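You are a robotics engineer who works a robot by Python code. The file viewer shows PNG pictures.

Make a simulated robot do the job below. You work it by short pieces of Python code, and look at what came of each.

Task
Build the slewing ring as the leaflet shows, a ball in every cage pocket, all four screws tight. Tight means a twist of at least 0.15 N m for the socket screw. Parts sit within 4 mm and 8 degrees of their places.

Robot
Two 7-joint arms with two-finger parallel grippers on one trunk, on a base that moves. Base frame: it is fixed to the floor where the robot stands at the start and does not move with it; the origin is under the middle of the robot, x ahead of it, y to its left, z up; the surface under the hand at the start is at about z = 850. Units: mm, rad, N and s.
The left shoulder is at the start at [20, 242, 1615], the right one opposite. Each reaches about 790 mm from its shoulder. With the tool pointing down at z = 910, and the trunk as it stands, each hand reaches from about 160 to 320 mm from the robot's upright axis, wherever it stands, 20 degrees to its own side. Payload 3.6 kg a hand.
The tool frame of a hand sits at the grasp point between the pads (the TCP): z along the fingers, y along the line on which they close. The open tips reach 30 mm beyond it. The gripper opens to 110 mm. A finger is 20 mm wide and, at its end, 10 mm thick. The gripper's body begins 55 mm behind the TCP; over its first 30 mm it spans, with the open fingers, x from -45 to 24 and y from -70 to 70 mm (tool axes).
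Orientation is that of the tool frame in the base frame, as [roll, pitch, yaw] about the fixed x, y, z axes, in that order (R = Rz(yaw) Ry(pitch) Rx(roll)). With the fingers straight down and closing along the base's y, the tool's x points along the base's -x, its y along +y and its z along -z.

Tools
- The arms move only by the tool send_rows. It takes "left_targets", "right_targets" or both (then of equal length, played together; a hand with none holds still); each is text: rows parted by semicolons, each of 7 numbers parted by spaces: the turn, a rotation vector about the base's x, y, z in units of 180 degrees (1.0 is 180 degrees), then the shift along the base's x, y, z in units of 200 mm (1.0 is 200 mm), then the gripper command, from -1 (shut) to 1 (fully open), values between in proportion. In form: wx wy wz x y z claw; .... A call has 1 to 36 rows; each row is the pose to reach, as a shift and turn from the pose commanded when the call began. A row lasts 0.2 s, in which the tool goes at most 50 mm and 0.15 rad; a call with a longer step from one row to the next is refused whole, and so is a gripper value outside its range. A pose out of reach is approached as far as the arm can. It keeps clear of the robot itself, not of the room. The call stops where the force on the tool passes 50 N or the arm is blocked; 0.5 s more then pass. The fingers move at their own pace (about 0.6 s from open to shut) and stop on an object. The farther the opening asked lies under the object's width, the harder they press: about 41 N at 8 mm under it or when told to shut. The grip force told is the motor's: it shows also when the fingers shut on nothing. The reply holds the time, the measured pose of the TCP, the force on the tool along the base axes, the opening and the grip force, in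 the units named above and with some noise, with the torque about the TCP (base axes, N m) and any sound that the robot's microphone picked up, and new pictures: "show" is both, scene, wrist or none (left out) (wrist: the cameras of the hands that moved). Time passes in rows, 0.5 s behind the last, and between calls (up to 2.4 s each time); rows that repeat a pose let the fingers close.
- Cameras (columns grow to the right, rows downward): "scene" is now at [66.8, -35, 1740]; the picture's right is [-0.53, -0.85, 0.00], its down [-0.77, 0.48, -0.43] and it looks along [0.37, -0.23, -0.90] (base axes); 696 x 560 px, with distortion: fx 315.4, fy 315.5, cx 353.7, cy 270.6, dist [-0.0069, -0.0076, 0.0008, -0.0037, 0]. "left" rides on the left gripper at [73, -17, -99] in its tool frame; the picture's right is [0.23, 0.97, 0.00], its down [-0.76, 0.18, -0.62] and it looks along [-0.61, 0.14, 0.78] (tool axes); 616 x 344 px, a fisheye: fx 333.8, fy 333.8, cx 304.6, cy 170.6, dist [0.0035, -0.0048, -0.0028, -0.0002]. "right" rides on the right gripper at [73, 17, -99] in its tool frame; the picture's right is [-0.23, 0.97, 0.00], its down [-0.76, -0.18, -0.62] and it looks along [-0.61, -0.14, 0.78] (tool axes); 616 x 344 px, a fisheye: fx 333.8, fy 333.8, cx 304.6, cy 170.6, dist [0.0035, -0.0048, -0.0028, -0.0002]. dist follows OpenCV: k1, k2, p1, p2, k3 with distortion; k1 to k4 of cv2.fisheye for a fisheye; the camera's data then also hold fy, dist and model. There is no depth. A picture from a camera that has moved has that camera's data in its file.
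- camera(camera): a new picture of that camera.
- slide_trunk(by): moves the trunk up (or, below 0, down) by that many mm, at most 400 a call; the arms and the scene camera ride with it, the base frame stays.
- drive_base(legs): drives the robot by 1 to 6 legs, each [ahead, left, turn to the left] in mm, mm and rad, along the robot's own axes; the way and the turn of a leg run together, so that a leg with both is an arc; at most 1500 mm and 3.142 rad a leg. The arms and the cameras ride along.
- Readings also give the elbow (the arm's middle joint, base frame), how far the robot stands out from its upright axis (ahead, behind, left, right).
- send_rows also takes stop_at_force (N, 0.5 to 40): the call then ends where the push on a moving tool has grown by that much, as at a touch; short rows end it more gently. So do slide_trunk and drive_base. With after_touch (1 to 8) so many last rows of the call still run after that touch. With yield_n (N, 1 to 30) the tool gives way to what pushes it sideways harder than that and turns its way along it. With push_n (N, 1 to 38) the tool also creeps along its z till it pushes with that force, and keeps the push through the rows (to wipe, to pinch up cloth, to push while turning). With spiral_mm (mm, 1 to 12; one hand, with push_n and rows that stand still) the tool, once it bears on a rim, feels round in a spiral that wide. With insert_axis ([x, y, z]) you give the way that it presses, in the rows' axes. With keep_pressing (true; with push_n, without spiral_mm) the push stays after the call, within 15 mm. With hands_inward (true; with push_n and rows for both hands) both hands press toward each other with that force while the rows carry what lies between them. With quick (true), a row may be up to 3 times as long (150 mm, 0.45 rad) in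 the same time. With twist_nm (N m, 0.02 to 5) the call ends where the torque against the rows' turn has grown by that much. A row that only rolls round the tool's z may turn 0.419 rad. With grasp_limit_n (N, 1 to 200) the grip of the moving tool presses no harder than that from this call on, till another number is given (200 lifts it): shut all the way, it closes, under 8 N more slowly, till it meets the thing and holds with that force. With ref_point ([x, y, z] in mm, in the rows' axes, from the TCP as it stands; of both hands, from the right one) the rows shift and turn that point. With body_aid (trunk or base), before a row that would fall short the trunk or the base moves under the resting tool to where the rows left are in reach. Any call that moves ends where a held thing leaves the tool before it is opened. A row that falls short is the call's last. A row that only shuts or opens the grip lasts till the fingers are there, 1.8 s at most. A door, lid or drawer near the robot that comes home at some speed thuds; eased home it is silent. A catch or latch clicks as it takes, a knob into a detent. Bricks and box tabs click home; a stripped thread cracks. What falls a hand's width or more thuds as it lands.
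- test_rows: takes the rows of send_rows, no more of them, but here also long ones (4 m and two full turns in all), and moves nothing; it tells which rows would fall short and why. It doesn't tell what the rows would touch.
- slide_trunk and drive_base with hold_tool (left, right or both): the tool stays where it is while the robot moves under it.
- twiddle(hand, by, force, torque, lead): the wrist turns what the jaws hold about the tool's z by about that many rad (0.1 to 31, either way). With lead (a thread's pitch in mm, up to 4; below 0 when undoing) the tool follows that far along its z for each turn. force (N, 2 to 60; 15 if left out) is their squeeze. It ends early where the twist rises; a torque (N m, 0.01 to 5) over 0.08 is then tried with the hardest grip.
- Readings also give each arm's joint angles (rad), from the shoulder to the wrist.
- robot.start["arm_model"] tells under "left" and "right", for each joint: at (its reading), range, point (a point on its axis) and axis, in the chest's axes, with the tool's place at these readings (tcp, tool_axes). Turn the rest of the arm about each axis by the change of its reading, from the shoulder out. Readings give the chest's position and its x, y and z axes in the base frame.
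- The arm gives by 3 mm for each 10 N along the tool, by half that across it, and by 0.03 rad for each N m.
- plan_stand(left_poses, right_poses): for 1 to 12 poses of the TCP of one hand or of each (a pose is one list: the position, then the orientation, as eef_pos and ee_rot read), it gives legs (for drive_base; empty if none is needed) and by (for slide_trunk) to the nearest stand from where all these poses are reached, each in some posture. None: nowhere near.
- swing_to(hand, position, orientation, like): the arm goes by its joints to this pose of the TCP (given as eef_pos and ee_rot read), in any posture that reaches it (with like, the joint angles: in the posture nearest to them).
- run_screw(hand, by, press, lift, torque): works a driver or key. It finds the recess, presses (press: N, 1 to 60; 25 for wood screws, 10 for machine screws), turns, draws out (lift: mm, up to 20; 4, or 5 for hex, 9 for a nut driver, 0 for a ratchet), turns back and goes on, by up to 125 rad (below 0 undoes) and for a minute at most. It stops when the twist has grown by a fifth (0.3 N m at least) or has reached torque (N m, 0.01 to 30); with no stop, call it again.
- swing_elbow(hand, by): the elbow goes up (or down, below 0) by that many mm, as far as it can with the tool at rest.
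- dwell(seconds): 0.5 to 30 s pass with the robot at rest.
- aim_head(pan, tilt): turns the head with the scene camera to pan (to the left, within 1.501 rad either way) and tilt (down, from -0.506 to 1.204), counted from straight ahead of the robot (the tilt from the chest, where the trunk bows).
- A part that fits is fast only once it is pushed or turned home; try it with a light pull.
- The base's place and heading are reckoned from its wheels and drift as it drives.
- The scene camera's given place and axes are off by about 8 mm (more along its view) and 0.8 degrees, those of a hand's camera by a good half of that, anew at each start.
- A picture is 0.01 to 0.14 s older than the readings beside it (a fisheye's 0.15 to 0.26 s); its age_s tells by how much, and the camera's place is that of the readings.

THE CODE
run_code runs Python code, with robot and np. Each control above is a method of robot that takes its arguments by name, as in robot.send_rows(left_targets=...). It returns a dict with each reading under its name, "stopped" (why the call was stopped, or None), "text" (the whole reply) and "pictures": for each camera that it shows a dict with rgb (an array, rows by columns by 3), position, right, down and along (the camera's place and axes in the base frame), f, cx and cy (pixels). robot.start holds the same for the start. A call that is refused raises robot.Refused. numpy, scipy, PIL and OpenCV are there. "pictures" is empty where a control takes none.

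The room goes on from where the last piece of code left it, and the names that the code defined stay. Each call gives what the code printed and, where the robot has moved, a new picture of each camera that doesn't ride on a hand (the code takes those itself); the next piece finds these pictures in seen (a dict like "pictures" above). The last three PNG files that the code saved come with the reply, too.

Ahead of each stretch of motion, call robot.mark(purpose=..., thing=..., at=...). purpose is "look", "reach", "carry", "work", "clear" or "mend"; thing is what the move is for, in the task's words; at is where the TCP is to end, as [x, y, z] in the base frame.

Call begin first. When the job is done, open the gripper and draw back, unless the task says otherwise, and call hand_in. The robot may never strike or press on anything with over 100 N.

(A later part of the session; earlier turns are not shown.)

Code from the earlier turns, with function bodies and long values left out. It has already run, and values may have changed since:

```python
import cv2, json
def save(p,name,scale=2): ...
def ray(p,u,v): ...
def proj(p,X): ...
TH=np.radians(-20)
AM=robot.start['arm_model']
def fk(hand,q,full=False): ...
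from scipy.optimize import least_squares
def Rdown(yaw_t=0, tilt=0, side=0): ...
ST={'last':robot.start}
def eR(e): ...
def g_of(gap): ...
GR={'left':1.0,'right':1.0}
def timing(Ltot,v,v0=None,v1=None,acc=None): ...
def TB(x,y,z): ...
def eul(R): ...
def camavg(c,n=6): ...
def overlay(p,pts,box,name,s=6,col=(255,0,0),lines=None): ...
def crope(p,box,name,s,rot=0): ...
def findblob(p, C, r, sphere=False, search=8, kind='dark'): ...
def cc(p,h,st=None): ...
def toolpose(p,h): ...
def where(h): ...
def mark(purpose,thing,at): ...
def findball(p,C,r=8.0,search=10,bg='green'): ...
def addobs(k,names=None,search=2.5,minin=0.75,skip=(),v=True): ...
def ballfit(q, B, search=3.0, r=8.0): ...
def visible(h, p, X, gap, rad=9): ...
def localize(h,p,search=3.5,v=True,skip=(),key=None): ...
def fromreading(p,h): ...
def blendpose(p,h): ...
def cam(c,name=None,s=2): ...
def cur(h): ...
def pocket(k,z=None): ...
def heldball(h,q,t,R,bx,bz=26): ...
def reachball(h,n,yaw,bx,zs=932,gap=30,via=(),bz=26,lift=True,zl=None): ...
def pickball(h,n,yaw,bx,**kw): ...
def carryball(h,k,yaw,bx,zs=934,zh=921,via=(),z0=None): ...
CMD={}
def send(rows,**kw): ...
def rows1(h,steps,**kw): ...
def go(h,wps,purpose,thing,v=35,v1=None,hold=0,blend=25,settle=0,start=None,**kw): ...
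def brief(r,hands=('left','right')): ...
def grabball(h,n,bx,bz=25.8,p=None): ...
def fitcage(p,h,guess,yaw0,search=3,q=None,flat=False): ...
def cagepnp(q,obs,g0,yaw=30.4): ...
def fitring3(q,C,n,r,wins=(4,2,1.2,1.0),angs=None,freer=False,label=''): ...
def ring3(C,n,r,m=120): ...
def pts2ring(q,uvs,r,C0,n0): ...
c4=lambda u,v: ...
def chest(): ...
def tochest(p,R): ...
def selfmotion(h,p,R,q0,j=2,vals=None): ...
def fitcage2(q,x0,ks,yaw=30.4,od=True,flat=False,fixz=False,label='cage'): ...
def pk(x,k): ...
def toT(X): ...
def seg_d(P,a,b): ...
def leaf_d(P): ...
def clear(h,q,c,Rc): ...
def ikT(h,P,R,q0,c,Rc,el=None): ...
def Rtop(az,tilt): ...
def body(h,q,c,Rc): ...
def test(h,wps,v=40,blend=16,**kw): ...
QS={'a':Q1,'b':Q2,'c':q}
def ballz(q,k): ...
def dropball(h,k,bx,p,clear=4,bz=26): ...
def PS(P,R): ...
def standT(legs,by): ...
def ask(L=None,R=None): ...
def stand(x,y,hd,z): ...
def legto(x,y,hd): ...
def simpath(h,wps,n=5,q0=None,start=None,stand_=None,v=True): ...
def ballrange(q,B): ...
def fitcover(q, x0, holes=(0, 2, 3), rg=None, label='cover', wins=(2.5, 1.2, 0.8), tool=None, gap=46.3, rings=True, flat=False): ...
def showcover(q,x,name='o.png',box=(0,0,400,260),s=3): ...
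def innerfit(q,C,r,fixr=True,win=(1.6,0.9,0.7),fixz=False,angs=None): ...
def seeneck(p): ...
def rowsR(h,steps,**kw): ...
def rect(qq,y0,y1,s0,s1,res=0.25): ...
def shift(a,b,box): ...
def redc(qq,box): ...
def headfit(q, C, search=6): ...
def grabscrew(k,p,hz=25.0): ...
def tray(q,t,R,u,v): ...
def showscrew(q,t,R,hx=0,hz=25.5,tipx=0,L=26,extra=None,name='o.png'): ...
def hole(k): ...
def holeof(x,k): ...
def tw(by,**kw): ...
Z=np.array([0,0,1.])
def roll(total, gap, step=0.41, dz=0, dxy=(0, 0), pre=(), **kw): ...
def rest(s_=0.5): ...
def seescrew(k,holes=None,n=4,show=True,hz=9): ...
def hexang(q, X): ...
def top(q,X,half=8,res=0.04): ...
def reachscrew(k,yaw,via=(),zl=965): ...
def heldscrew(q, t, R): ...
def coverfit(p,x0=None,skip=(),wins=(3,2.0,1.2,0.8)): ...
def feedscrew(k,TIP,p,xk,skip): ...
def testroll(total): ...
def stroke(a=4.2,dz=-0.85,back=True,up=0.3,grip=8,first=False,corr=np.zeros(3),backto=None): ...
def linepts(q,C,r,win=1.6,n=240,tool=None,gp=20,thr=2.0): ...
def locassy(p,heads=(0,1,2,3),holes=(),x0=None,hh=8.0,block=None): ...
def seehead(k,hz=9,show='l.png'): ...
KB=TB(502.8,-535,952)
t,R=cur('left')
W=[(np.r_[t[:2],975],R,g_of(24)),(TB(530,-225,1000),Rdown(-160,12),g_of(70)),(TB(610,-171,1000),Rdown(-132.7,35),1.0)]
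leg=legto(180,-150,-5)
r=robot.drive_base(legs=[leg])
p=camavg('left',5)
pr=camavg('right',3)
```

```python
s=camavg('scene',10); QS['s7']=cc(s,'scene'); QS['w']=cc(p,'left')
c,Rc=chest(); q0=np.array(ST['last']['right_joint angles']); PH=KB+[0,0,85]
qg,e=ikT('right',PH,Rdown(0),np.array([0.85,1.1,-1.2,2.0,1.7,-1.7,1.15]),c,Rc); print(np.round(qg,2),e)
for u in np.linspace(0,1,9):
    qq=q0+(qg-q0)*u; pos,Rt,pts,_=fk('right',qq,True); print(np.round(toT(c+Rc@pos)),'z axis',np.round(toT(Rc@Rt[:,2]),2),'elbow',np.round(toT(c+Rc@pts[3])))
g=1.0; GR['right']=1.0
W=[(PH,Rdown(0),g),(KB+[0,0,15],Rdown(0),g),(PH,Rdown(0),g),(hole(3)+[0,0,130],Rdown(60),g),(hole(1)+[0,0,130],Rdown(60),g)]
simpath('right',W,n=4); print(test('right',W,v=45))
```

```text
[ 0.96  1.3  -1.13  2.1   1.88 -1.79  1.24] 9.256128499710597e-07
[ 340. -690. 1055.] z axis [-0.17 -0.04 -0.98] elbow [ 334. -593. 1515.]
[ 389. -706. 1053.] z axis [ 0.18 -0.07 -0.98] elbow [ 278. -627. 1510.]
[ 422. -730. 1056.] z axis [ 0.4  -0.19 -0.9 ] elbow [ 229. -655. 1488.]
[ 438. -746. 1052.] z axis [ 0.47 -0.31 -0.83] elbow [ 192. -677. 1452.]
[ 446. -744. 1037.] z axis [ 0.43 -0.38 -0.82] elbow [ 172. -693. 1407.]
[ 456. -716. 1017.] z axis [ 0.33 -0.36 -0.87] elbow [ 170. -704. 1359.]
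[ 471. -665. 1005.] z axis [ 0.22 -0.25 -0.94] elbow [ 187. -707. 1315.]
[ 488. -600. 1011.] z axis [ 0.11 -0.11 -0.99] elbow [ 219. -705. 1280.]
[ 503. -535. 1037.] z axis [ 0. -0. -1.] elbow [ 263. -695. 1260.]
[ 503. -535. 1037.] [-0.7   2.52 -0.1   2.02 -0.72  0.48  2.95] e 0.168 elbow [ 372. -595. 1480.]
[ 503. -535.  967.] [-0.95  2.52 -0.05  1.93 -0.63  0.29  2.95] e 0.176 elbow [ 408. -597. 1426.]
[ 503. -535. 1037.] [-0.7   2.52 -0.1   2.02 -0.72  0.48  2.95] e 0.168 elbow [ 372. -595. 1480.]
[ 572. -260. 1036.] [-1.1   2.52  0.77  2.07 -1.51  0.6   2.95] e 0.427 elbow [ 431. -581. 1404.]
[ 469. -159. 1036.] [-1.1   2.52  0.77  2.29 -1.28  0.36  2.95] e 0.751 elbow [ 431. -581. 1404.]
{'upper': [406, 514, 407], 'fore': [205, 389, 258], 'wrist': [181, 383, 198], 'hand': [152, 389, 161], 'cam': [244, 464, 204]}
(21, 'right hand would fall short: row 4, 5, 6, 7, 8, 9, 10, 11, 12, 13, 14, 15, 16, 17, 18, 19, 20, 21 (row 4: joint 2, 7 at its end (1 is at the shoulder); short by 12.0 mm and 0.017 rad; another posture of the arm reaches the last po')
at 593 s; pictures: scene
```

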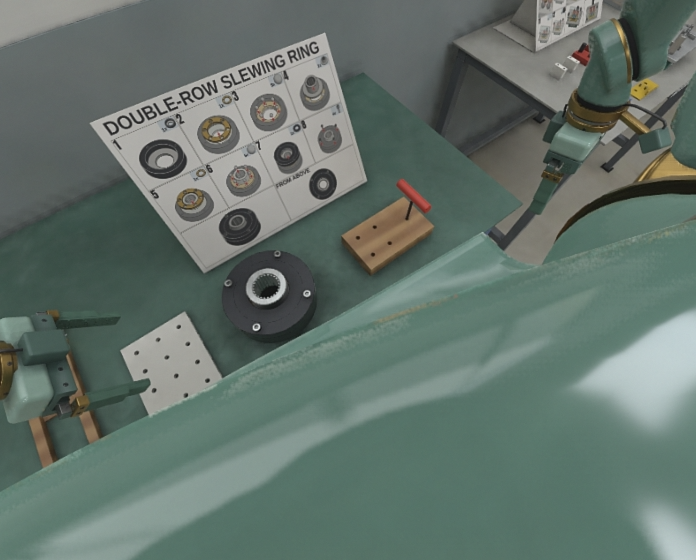

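```python
PH=KB+[0,0,110]; qg,e=ikT('right',PH,Rdown(0),qg,c,Rc)
mark('reach','hex key',KB+[0,0,15])
r=robot.swing_to(hand='right',position=[float(x) for x in PH],orientation=eul(Rdown(0)),like=[float(x) for x in qg]); ST['last']=r; CMD.clear(); brief(r,['right'])
rest(); p=camavg('right',6); save(p,'a.png',2); q=cc(p,'right'); t,R=toolpose(p,'right'); QS['x']=q
```

```text
right T [ 503.1 -534.3 1063. ] ypr [ 0.1  0.1 -0. ] F_T [-0.3 -0.   0.5] M_T [-0.    0.01  0.01] gap 109.9 gf 0.0 q [ 0.99  1.31 -1.08  2.13  1.97 -1.88  1.29] t 595.9
at 596 s; pictures: scene, a.png
```

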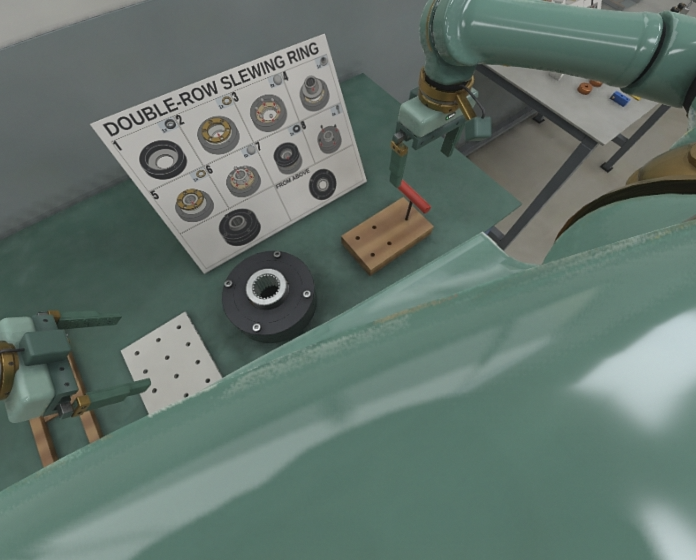

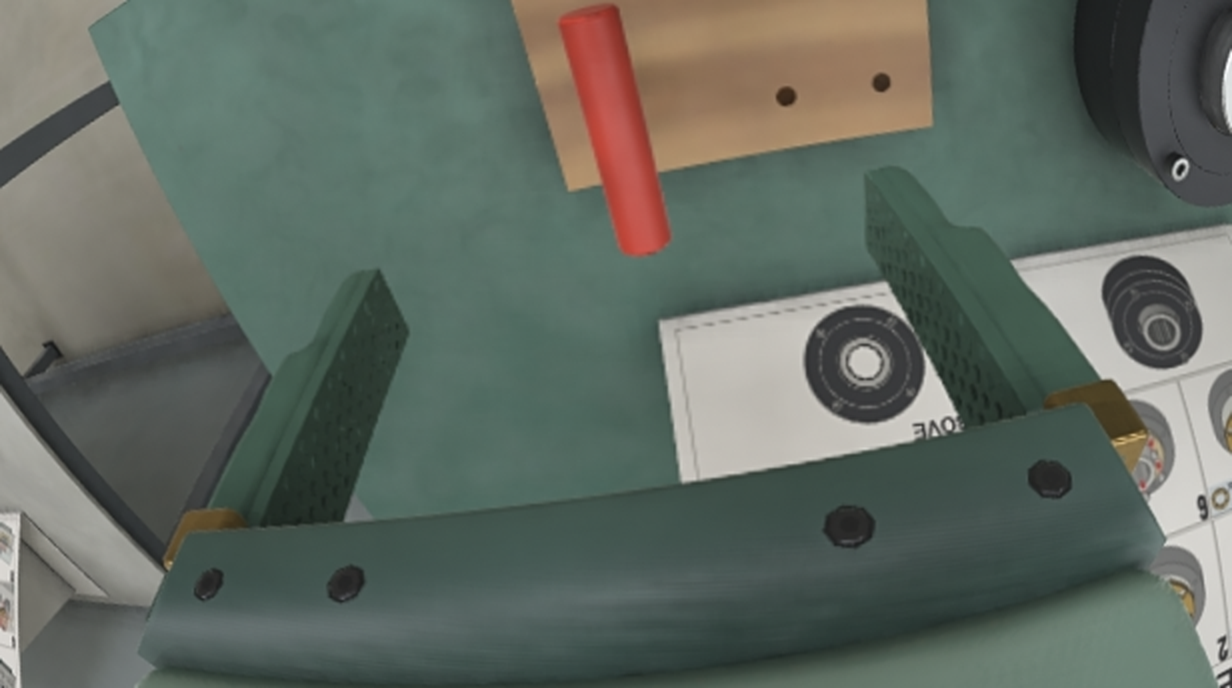

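```python
pl=camavg('left',8); ql=cc(pl,'left'); tl,Rl=toolpose(pl,'left')
def toolcam(q,t,R):
    z=dict(q); z['position']=R.T@(q['position']-t)
    for k in ['right','down','along']: z[k]=R.T@q[k]
    return z
TL=toolcam(ql,tl,Rl); TR=toolcam(q,t,R); print(np.round(TL['position'],2),np.round(TR['position'],2))
def darkc(im,u,v,w=17):
    a=im[int(v)-w:int(v)+w+1,int(u)-w:int(u)+w+1,1]; ring_=np.r_[a[0],a[-1],a[:,0],a[:,-1]]; th=(np.median(ring_)+a[w-3:w+4,w-3:w+4].mean())/2; m=(a<th).astype(np.uint8)
    m=cv2.morphologyEx(m,cv2.MORPH_CLOSE,np.ones((7,7),np.uint8)); n,lab=cv2.connectedComponents(m); yy,xx=np.nonzero(lab==lab[w,w]); return int(u)-w+xx.mean(),int(v)-w+yy.mean(),len(xx)
BL=[darkc(pl['rgb'],u/2,v/2) for u,v in [(173,470),(381,521),(895,581),(1031,582)]]; BR=[darkc(p['rgb'],u/2,v/2) for u,v in [(208,584),(346,583),(849,526),(1049,479)]]
def onx(T_,u,v,x=24.5): d=ray(T_,u,v); return T_['position']+d*(x-T_['position'][0])/d[0]
for a,b in zip(BL,BR): print(np.round(onx(TL,*a[:2]),2),np.round(onx(TR,*b[:2]),2),a[2],b[2])
# bar silhouette fit over several views
def barfit(views,x0,fix=()):
    # x=[cx,cy,cz,yaw,halflen,radius] ; compares the rendered silhouette with the red mask
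    data=[]
    for qq in views:
        A_=np.array([np.cos(TH+x0[3]),np.sin(TH+x0[3]),0]); uv=proj(qq,np.array([x0[:3]+s_*A_*(x0[4]+8)+dd for s_ in(-1,1) for dd in np.r_[np.eye(3),-np.eye(3)]*16]))
        u0,v0=np.maximum(uv.min(0).astype(int),0); u1,v1=np.minimum(uv.max(0).astype(int)+1,[qq['rgb'].shape[1],qq['rgb'].shape[0]])
        im=qq['rgb'][v0:v1,u0:u1].astype(np.float32); red=(im[:,:,0]-2*im[:,:,1]+im[:,:,2])/(im.sum(2)+10); big=cv2.resize(red,None,fx=4,fy=4,interpolation=cv2.INTER_LINEAR)
        m=(big>0.09).astype(np.uint8); n,lab,st,_=cv2.connectedComponentsWithStats(m); m=(lab==1+st[1:,4].argmax()).astype(np.uint8)
        cs=max(cv2.findContours(m,cv2.RETR_EXTERNAL,cv2.CHAIN_APPROX_NONE)[0],key=len)[::6,0]; uv=(cs+0.5)/4-0.5+[u0,v0]; uv=uv[(uv[:,1]>1)&(uv[:,0]>1)]; data.append((qq,uv))
    def f(y):
        A_=np.array([np.cos(TH+y[3]),np.sin(TH+y[3]),0]); B_=np.cross(Z,A_); an=np.linspace(0,2*np.pi,40,endpoint=False); cir=np.outer(np.cos(an),B_)+np.outer(np.sin(an),Z); o=[]
        for qq,uv in data:
            hull=cv2.convexHull(proj(qq,np.concatenate([y[:3]+s_*A_*y[4]+cir*y[5] for s_ in(-1,1)])).astype(np.float32)); o+=[cv2.pointPolygonTest(hull,(float(a),float(b)),True) for a,b in uv]
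        return np.r_[o,[(y[i]-x0[i])*50 for i in fix]]
    s_=least_squares(f,x0,loss='cauchy',f_scale=0.5,diff_step=None,x_scale=[1,1,1,.02,1,1],jac=lambda y:np.stack([(f(y+h_*e_)-f(y-h_*e_))/(2*h_) for e_,h_ in zip(np.eye(6),[.1,.1,.1,.002,.1,.1])],1))
    y=s_.x; print('bar T',np.round(toT(y[:3]),2),'yaw %.2f len %.1f r %.2f'%(np.degrees(y[3]),2*y[4],y[5]),'rms %.2f'%np.median(np.abs(s_.fun))); return y
kb=barfit([q,QS['s7'],QS['s4'],QS['w']],np.r_[KB,0.01,45,9.5])
for nm,P_ in dict(B=TB(526.9,-419.3,877.5),C=TB(527.5,-464.3,877.5)).items():
    o=findblob(q,P_,4.4,search=5); print(nm,np.round(toT(o['C']),2),o['r'])
```

```text
[ 71.72 -16.01 -95.98] [ 74.09  14.99 -96.94]
[ 24.5  -44.5  -64.36] [ 24.5  -44.01 -64.24] 364 168
[ 24.5  -24.63 -64.38] [ 24.5  -24.02 -64.28] 468 257
[ 24.5   23.73 -64.44] [ 24.5   24.77 -64.42] 268 426
[ 24.5   43.56 -64.51] [ 24.5   44.8  -64.44] 162 333
bar T [ 503.45 -534.    954.8 ] yaw 0.41 len 82.2 r 9.45 rms 0.24
B [ 528.5  -418.49  877.5 ] 4.422328893590227
C [ 528.71 -463.71  877.5 ] 4.525235728190325
at 596 s; pictures: none, as the robot has not moved
```

```python
import inspect
pr=camavg('right',4); pl=camavg('left',4); ps=camavg('scene',4)
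save(pr,'r.png',2); save(pl,'l.png',2); save(ps,'s.png',2)
brief(ST['last'])
```

```text
left T [ 520.8   15.1 1000.7] ypr [-89.9 -35.1  -0. ] F_T [0.5 1.  0.3] M_T [0.   0.02 0.  ] gap 107.7 gf 0.0 q [ 1.58  1.17 -2.12  2.19  1.74 -0.65 -0.47] t 596.5
right T [ 503.1 -534.4 1062.8] ypr [-0.1  0.1 -0. ] F_T [-0.2 -0.4  0.7] M_T [-0.01  0.02  0.02] gap 109.9 gf 0.0 q [ 0.99  1.31 -1.08  2.13  1.97 -1.88  1.29] t 596.5
at 596 s; pictures: r.png, l.png, s.png
```

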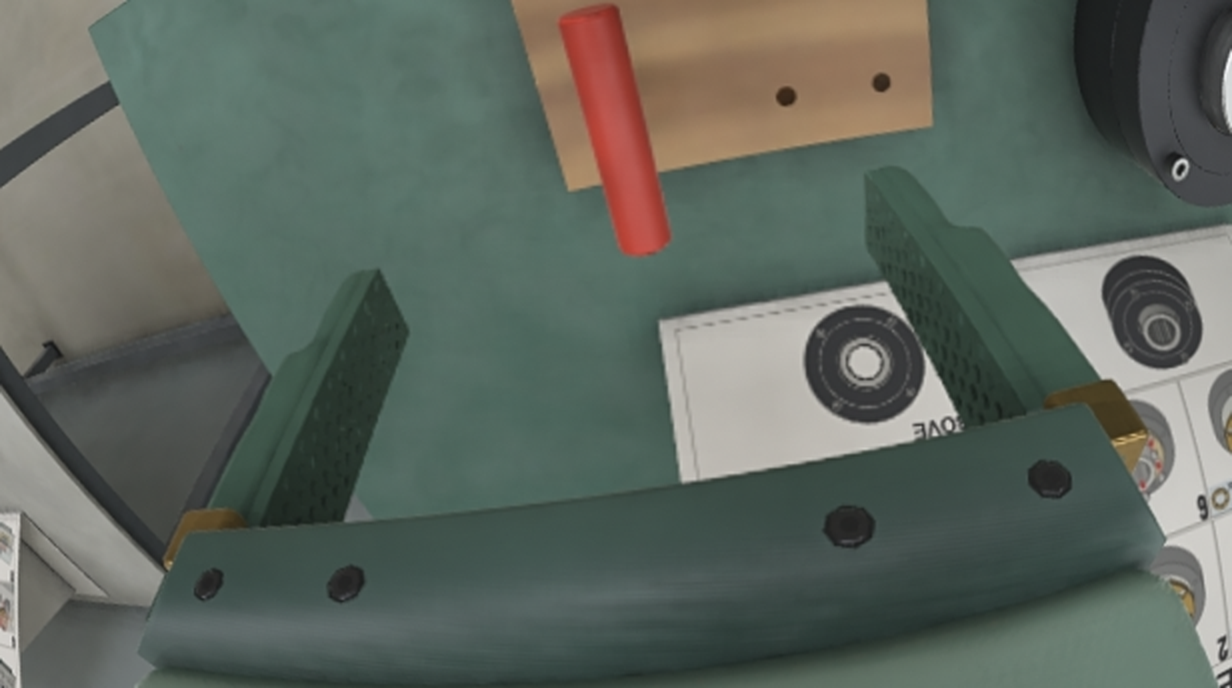

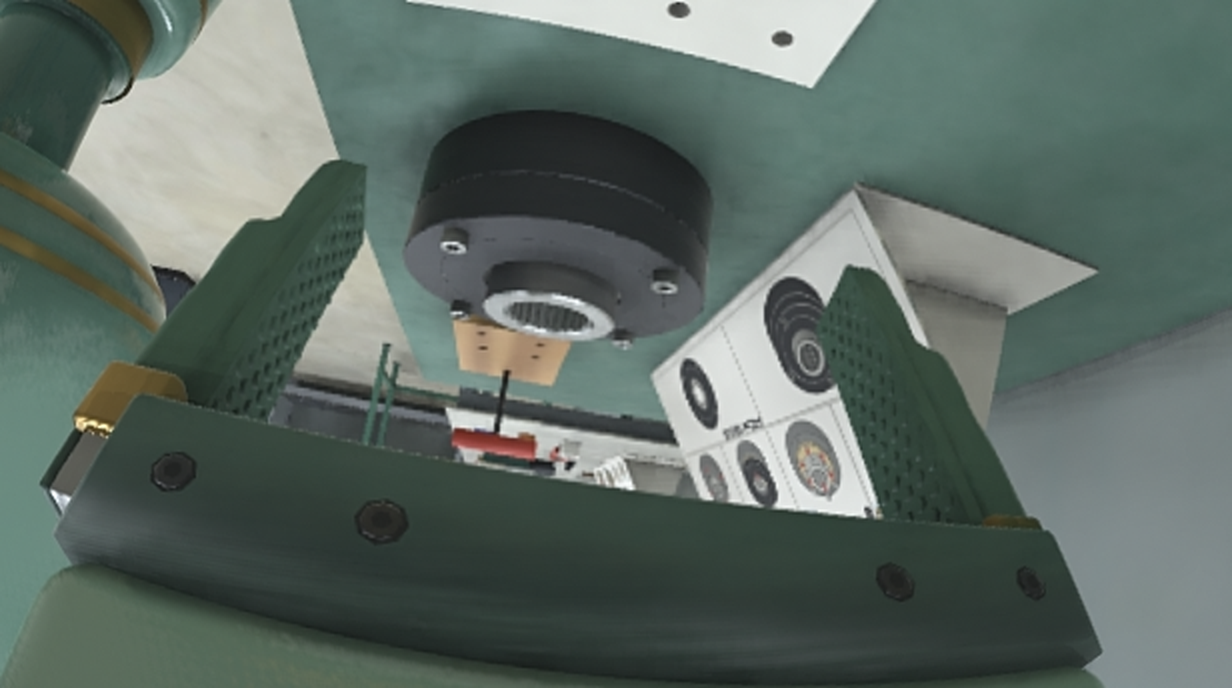

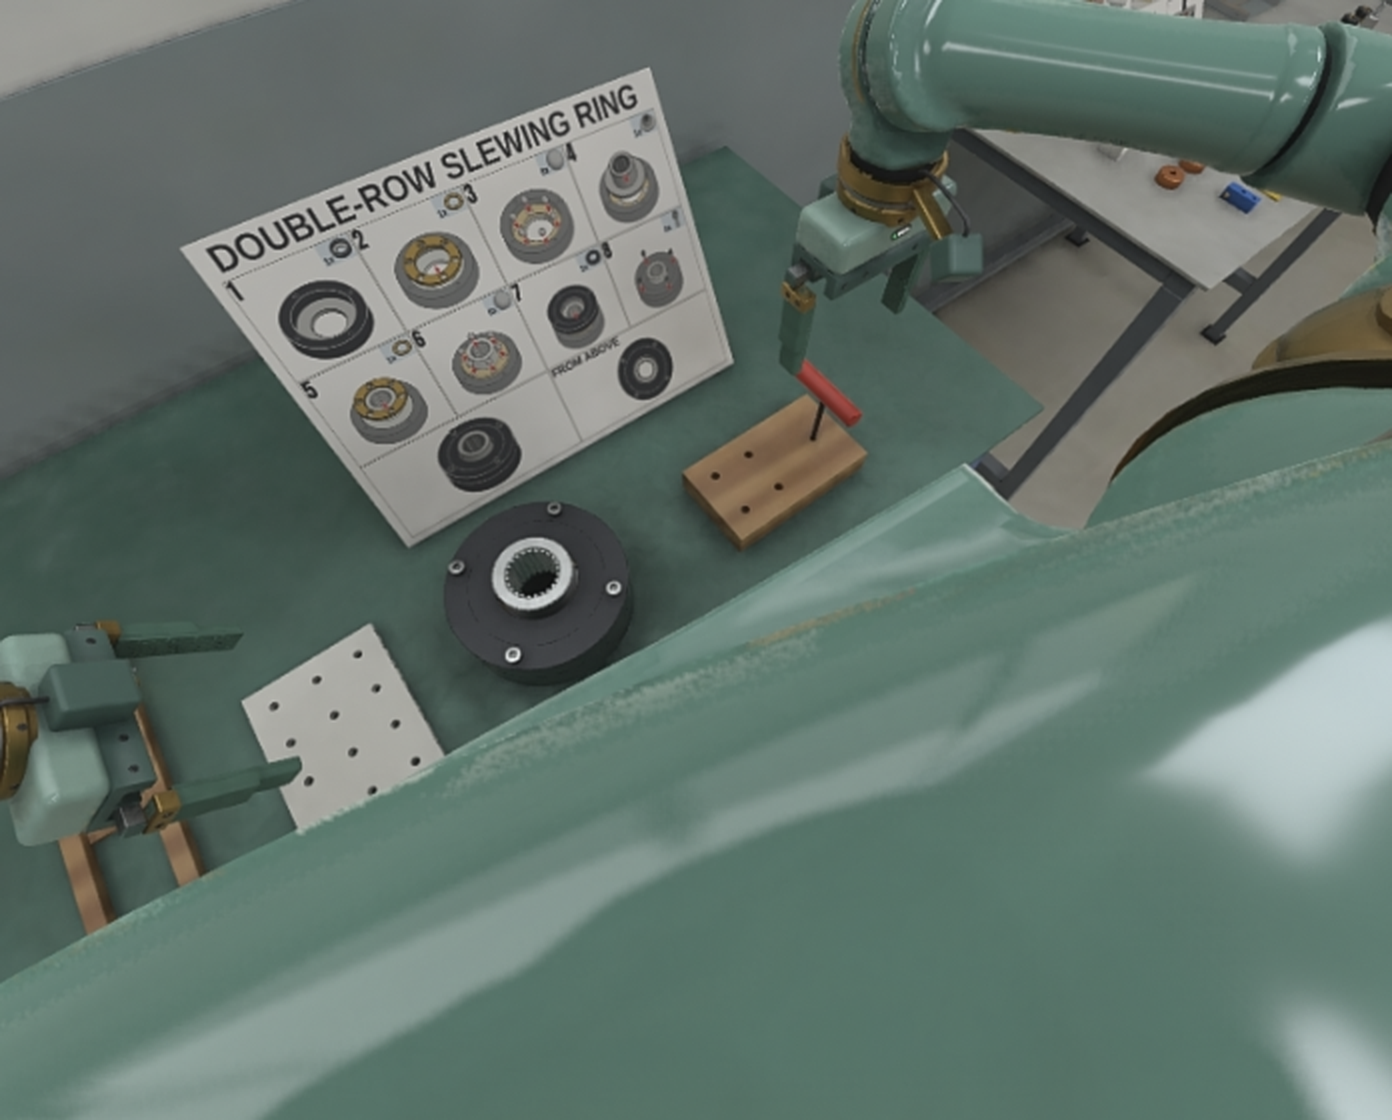

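```python
q=cc(pr,'right'); kb2=barfit([q],kb.copy(),fix=(2,4,5))
t,R=toolpose(pr,'right'); print('bar in tool',np.round(R.T@(kb2[:3]-t),2))
tgt=np.r_[kb2[:2],972.0]
r=go('right',[(tgt,Rdown(0.4),g_of(40))],'reach','hex key',v=24,settle=0.5)
pr2=camavg('right',4); q2=cc(pr2,'right'); save(pr2,'r.png',2)
t,R=toolpose(pr2,'right'); print('pred bar in tool',np.round(R.T@(kb2[:3]-t),2))
```

```text
bar T [ 503.54 -534.01  954.8 ] yaw 0.42 len 82.2 r 9.45 rms 0.16
bar in tool [-3.5000e-01 -1.0000e-02  1.0705e+02]
   err T [-0.2  1.2  0.5] len 90
   settled err T [-0.1  1.2  0.3]
right T [ 503.4 -532.9  972.3] ypr [0.3 0.3 0. ] F_T [ 0.7  0.6 -0.1] M_T [-0.01 -0.01  0.02] gap 39.5 gf 0.0 q [ 0.8   1.23 -1.13  2.01  1.68 -1.64  1.16] t 598.4
pred bar in tool [-0.16 -1.55 17.21]
at 598 s; pictures: scene, r.png
```

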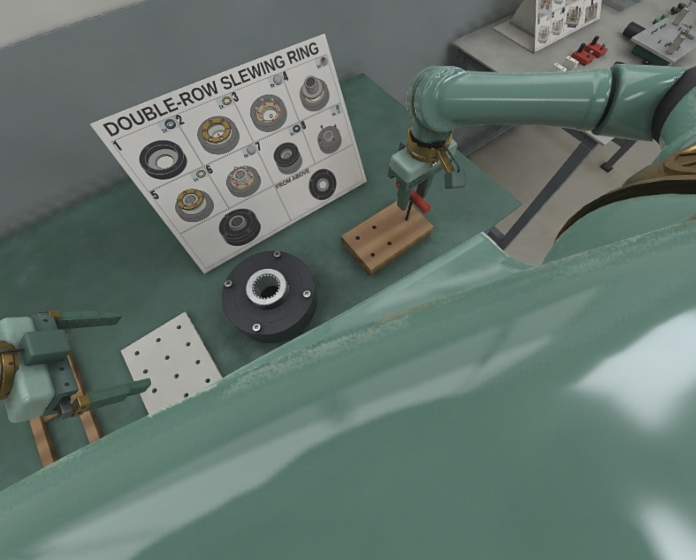

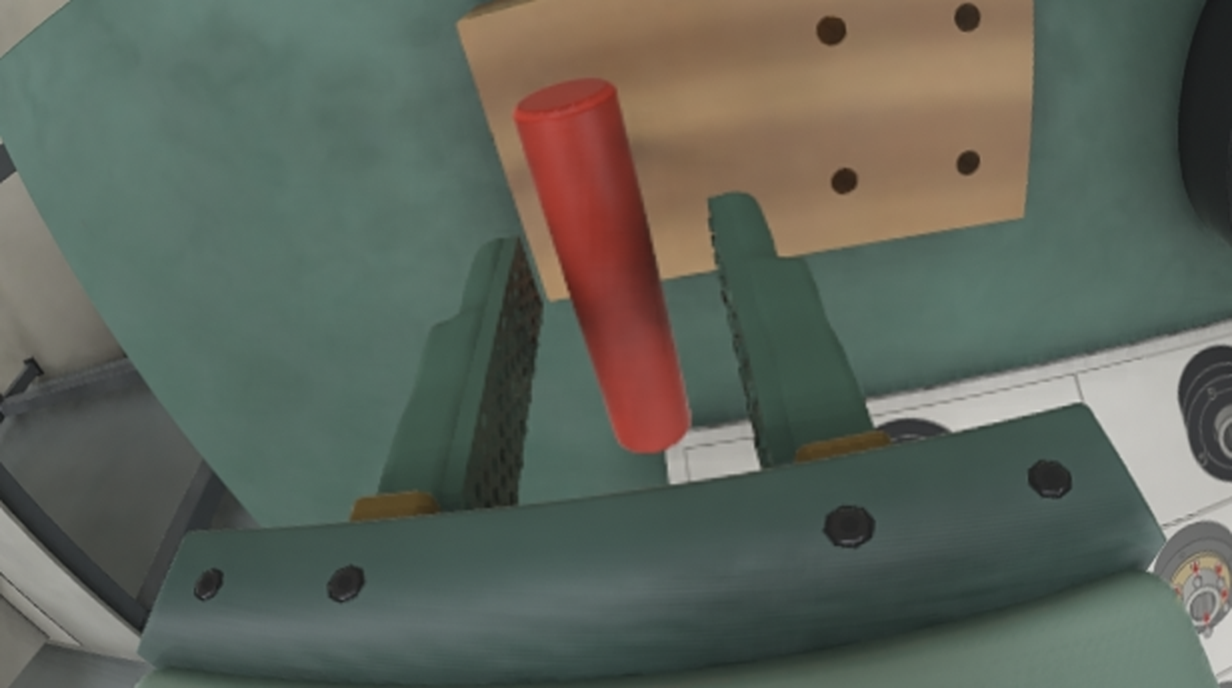

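```python
kb3=barfit([q,q2],kb2.copy())
kb4=barfit([q2],kb2.copy(),fix=(4,5))
kb5=barfit([q2],kb2.copy(),fix=(2,))
t,R=toolpose(pr2,'right')
for k_ in (kb3,kb4,kb5): print('bar in tool',np.round(R.T@(k_[:3]-t),2))
# finger edges overlay
gp=39.5
pts=[]
for sy in(-1,1):
    for sx in(-1,1):
        for z_ in np.arange(-30,31.1,2): pts.append(t+R@np.array([sx*10,sy*gp/2,z_]))
overlay(q2,np.array(pts),(200,30,440,270),'a.png',4)
pl=camavg('left',4); crope(pl,(190,150,310,250),'b.png',8,180)
ps=camavg('scene',4); crope(ps,(370,140,470,250),'c.png',8)
```

```text
bar T [ 504.2  -534.18  952.66] yaw 0.39 len 83.7 r 9.55 rms 0.26
bar T [ 502.75 -533.88  954.89] yaw 0.38 len 82.2 r 9.38 rms 0.29
bar T [ 502.82 -533.89  954.8 ] yaw 0.38 len 82.3 r 9.37 rms 0.28
bar in tool [-0.83 -1.72 19.34]
bar in tool [ 0.63 -1.41 17.12]
bar in tool [ 0.56 -1.42 17.21]
at 598 s; pictures: a.png, b.png, c.png
```

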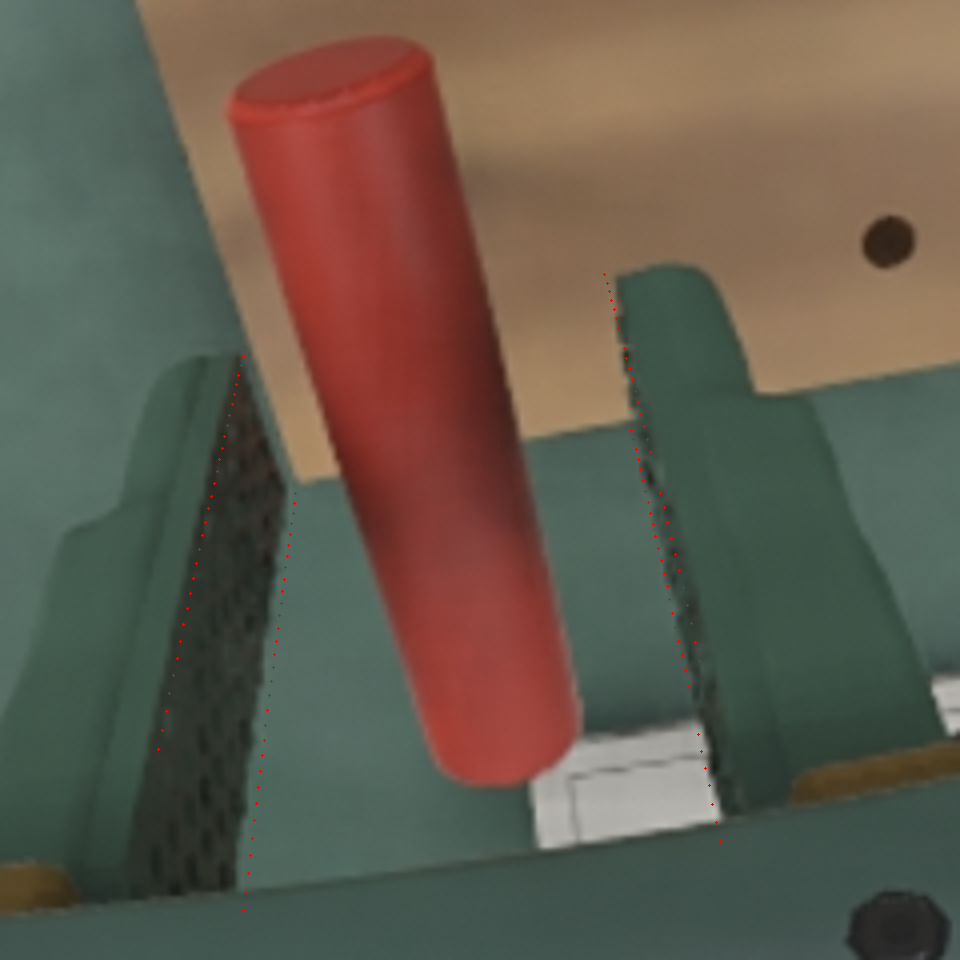

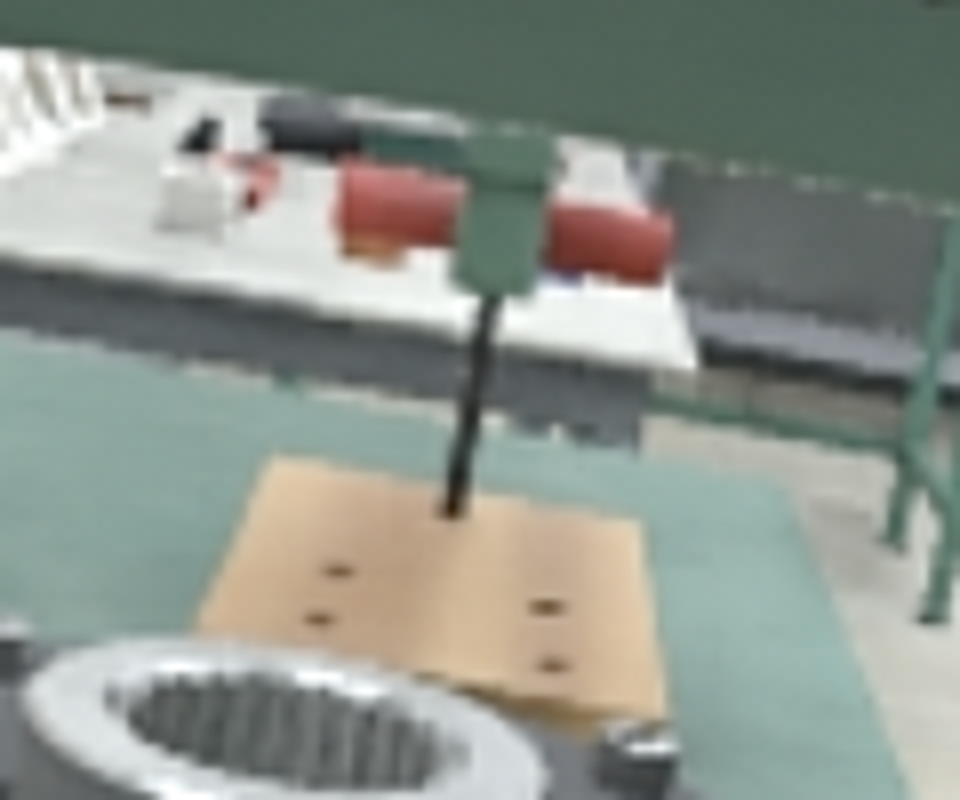

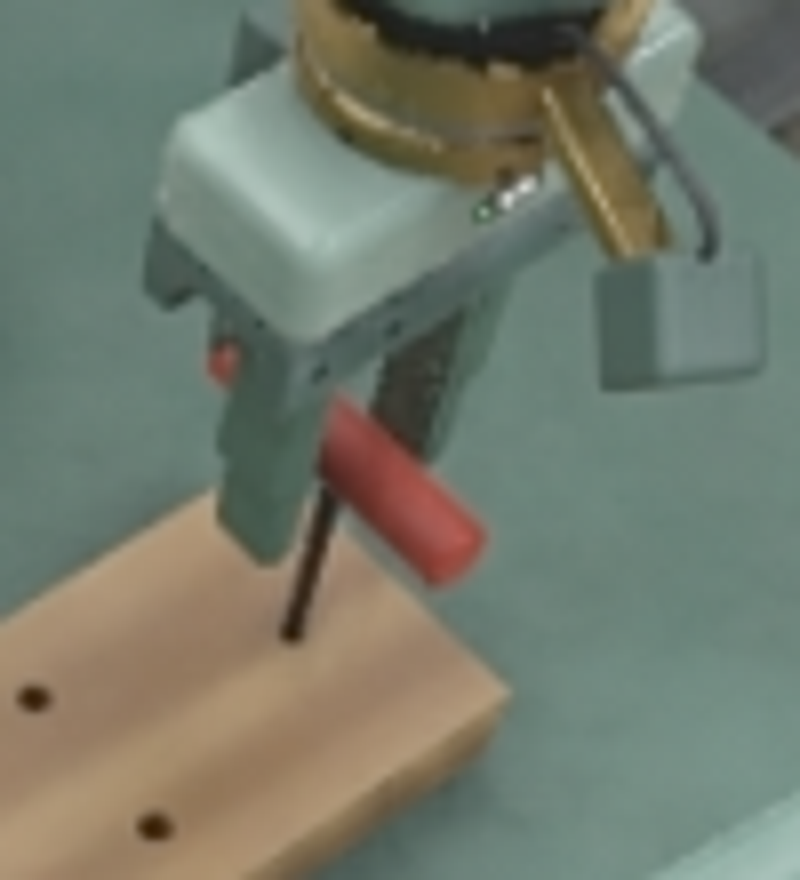

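```python
d=np.array(TB(-0.2,-1.5,-4.0))-np.array(TB(0,0,0))
print(d)
mark('reach','hex key',t+d)
r=rows1('right',[(*(d*0.6),32),(*d,26)],grasp_limit_n=200)
r=rest(0.5); brief(r,['right'])
pr3=camavg('right',4); q3=cc(pr3,'right'); t,R=toolpose(pr3,'right')
kb6=barfit([q3],kb5.copy(),fix=(4,5)); print('bar in tool',np.round(R.T@(kb6[:3]-t),2),'pred',np.round(R.T@(kb5[:3]-t),2))
save(pr3,'r.png',2)
```

```text
[-0.70096874 -1.3411349  -4.        ]
   err T [-1.3 -0.1 -0.4] len 4
right T [ 502.1 -535.6  967.6] ypr [0.3 0.3 0. ] F_T [1.3 0.4 0. ] M_T [ 0.   -0.01  0.01] gap 26.1 gf 0.1 q [ 0.79  1.23 -1.13  2.    1.67 -1.62  1.14] t 599.1
right T [ 502.  -535.4  967.6] ypr [0.3 0.3 0. ] F_T [-0.   0.6  0.5] M_T [ 0.02  0.02 -0.04] gap 26.1 gf 0.0 q [ 0.79  1.23 -1.13  2.    1.67 -1.62  1.14] t 599.6
bar T [ 502.99 -534.38  954.94] yaw 0.42 len 82.3 r 9.38 rms 0.29
bar in tool [-0.21  0.47 12.54] pred [-0.04  0.97 12.67]
at 600 s; pictures: scene, r.png
```

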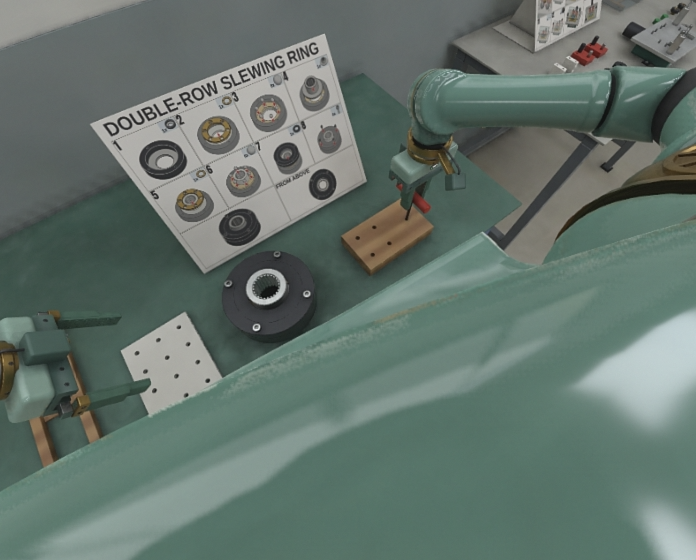

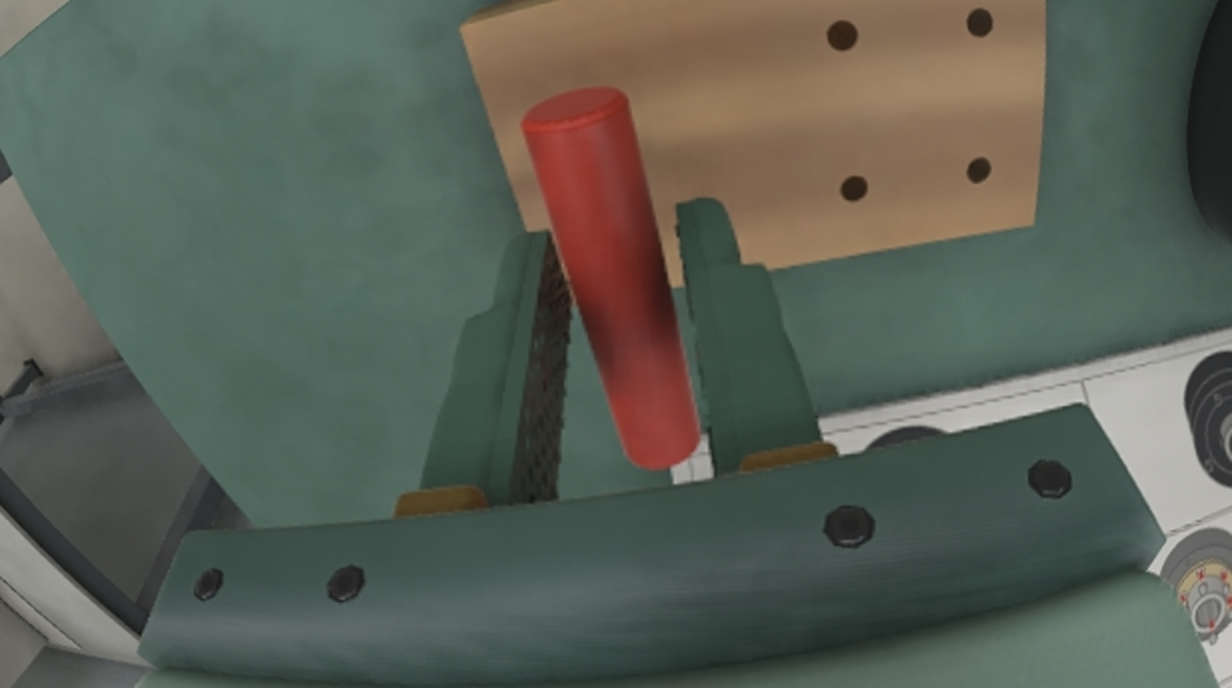

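```python
mark('reach','hex key',t)
r=rows1('right',[(0,0,0,0)],grasp_limit_n=200)
pr4=camavg('right',4); q4=cc(pr4,'right'); t,R=toolpose(pr4,'right')
kb7=barfit([q4],kb6.copy(),fix=(4,5)); print('bar in tool',np.round(R.T@(kb7[:3]-t),2))
save(pr4,'r.png',2)
KEYHOME=(np.array(r['right_eef_pos'],float),eR(r['right_ee_rot']),t.copy(),R.copy()); QS['keyhome']=pr4
print(KEYHOME)
```

```text
err T [-1.6 -0.5 -0.4] len 0
right T [ 501.8 -536.   967.6] ypr [0.3 0.3 0.1] F_T [0.5 0.6 1.7] M_T [ 0.06 -0.01  0.04] gap 17.5 gf 41.2 q [ 0.79  1.23 -1.13  2.    1.67 -1.62  1.14] t 600.6
bar T [ 502.84 -535.47  954.81] yaw 0.56 len 82.3 r 9.48 rms 0.28
bar in tool [-0.27 -0.09 12.67]
(array([ 288.2, -675.3,  967.6]), array([[-0.94120137,  0.33782037, -0.00416802],
       [ 0.33780908,  0.94120925,  0.00318808],
       [ 0.00499998,  0.00159263, -0.99998623]]), array([ 289.1870276 , -675.02075293,  967.48738652]), array([[-0.94170672,  0.33642211, -0.00293621],
       [ 0.33641342,  0.94170934,  0.00308678],
       [ 0.00380351,  0.00191906, -0.99999093]]))
at 601 s; pictures: scene, r.png
```

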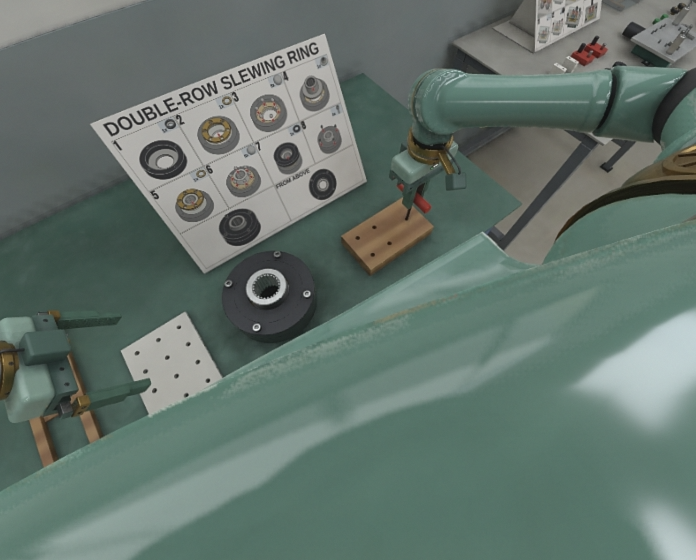

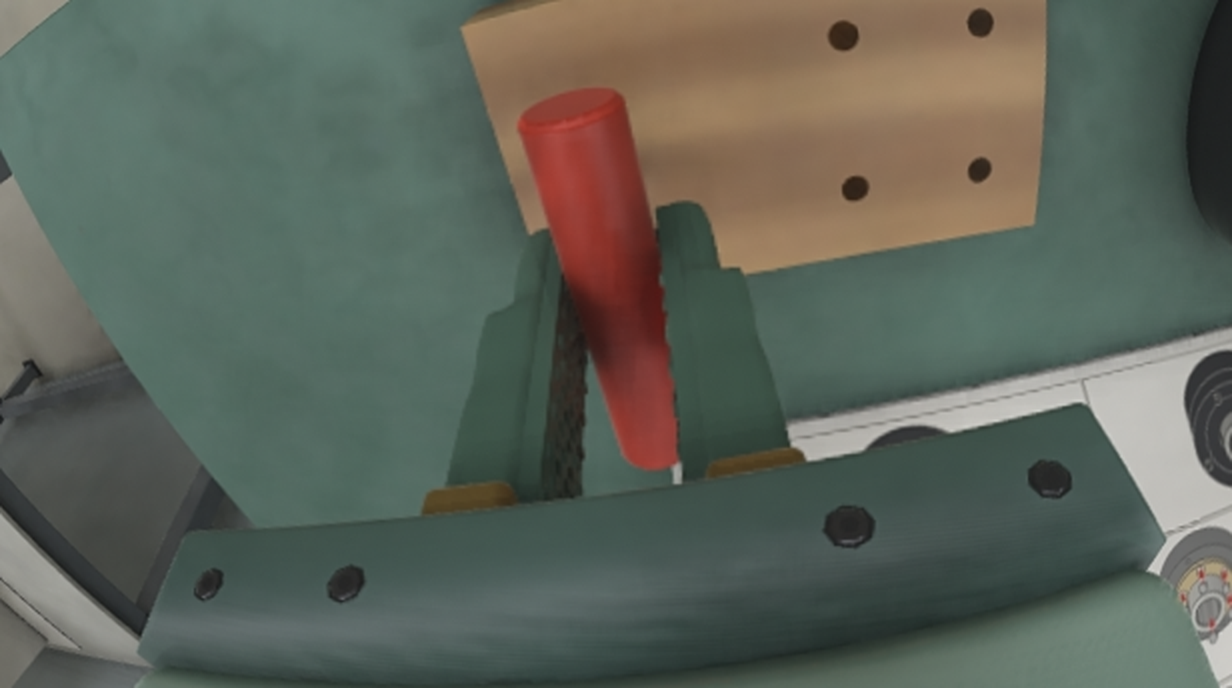

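```python
t,R=cur('right')
wps=[(t+[0,0,45],R,-1),(np.array(TB(508,-515,1052)),Rdown(12),-1),(np.r_[hole(3)[:2],1046],Rdown(90),-1)]
qq=simpath('right',wps)
print(test('right',wps,v=35))
for k in (1,0,2):
    qq=simpath('right',[(np.r_[hole(k)[:2],1034],Rdown(90),-1)],q0=qq,start=(np.r_[hole(3)[:2],1046],Rdown(90)))
    print(test('right',wps+[(np.r_[hole(k)[:2],1034],Rdown(90),-1)],v=45))
```

```text
[ 503. -535. 1012.] [ 0.88  1.28 -1.1   2.07  1.81 -1.74  1.2 ] e 0.000 elbow [ 263. -691. 1248.]
[ 508. -515. 1052.] [ 0.98  1.25 -1.09  2.12  1.94 -1.89  1.14] e 0.000 elbow [ 277. -689. 1253.]
[ 572. -260. 1046.] [ 1.12  0.42 -1.23  1.86  1.97 -2.26  0.46] e 0.000 elbow [ 450. -518. 1183.]
{'upper': [278, 495, 273], 'fore': [210, 387, 271], 'wrist': [178, 381, 210], 'hand': [144, 378, 181], 'cam': [211, 419, 213]}
(17, 'every row is in reach')
[ 469. -159. 1034.] [ 1.15  0.18 -1.46  2.01  1.94 -2.23  0.89] e 0.000 elbow [ 470. -445. 1175.]
{'upper': [256, 475, 265], 'fore': [227, 408, 279], 'wrist': [195, 402, 267], 'hand': [161, 399, 239], 'cam': [228, 440, 270]}
(17, 'every row is in reach')
[ 571. -158. 1034.] [ 1.14  0.12 -1.3   1.64  1.89 -2.24  0.54] e 0.000 elbow [ 473. -427. 1176.]
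{'upper': [254, 472, 266], 'fore': [205, 388, 280], 'wrist': [173, 382, 267], 'hand': [139, 379, 239], 'cam': [206, 420, 270]}
(16, 'every row is in reach')
[ 470. -261. 1034.] [ 1.08  0.52 -1.37  2.23  1.94 -2.23  0.75] e 0.000 elbow [ 430. -544. 1175.]
{'upper': [281, 500, 265], 'fore': [227, 408, 279], 'wrist': [195, 402, 267], 'hand': [160, 399, 239], 'cam': [227, 440, 270]}
(16, 'every row is in reach')
at 601 s; pictures: scene
```

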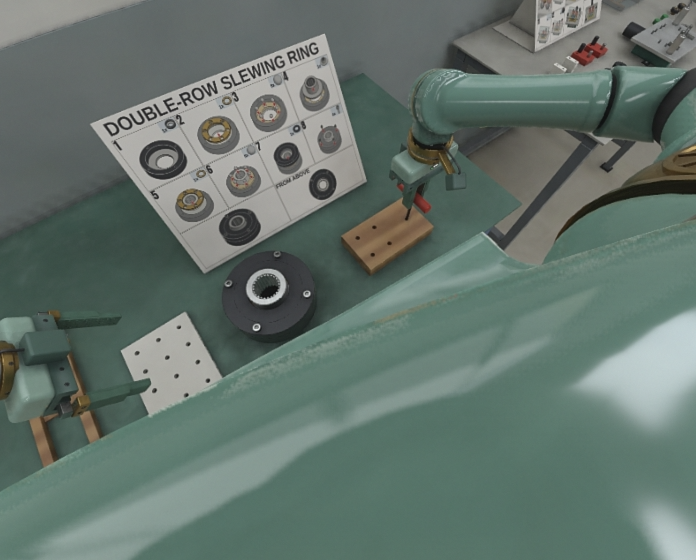

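```python
QS['pre_s']=ps; QS['pre_l']=pl
_timing=timing
def timing(Ltot,v,v0=None,v1=None,acc=None): return _timing(Ltot,v,v0=6,v1=v1,acc=6)
t,R=cur('right')
wps=[(t+[0,0,52],R,-1),(np.array(TB(508,-512,1054)),Rdown(12),-1),(np.r_[hole(3)[:2],1046],Rdown(90),-1)]
try: r=go('right',wps,'carry','hex key',v=38,blend=18,settle=0.6)
finally: timing=_timing
pl=camavg('left',6); ps=camavg('scene',6); pr=camavg('right',4)
save(pl,'l.png',2); save(pr,'r.png',2); crope(ps,(200,170,380,350),'c.png',5)
```

```text
err T [-1.3 -1.7 -0.1] len 294
   settled err T [-1.4 -1.9 -0.1]
right T [ 570.8 -262.3 1046.4] ypr [89.9 -0.5 -0.1] F_T [ 0.7 -0.5 -1.2] M_T [0.02 0.02 0.  ] gap 17.5 gf 40.9 q [ 1.14  0.43 -1.24  1.87  1.97 -2.24  0.46] t 605.5
at 606 s; pictures: scene, l.png, r.png, c.png
```

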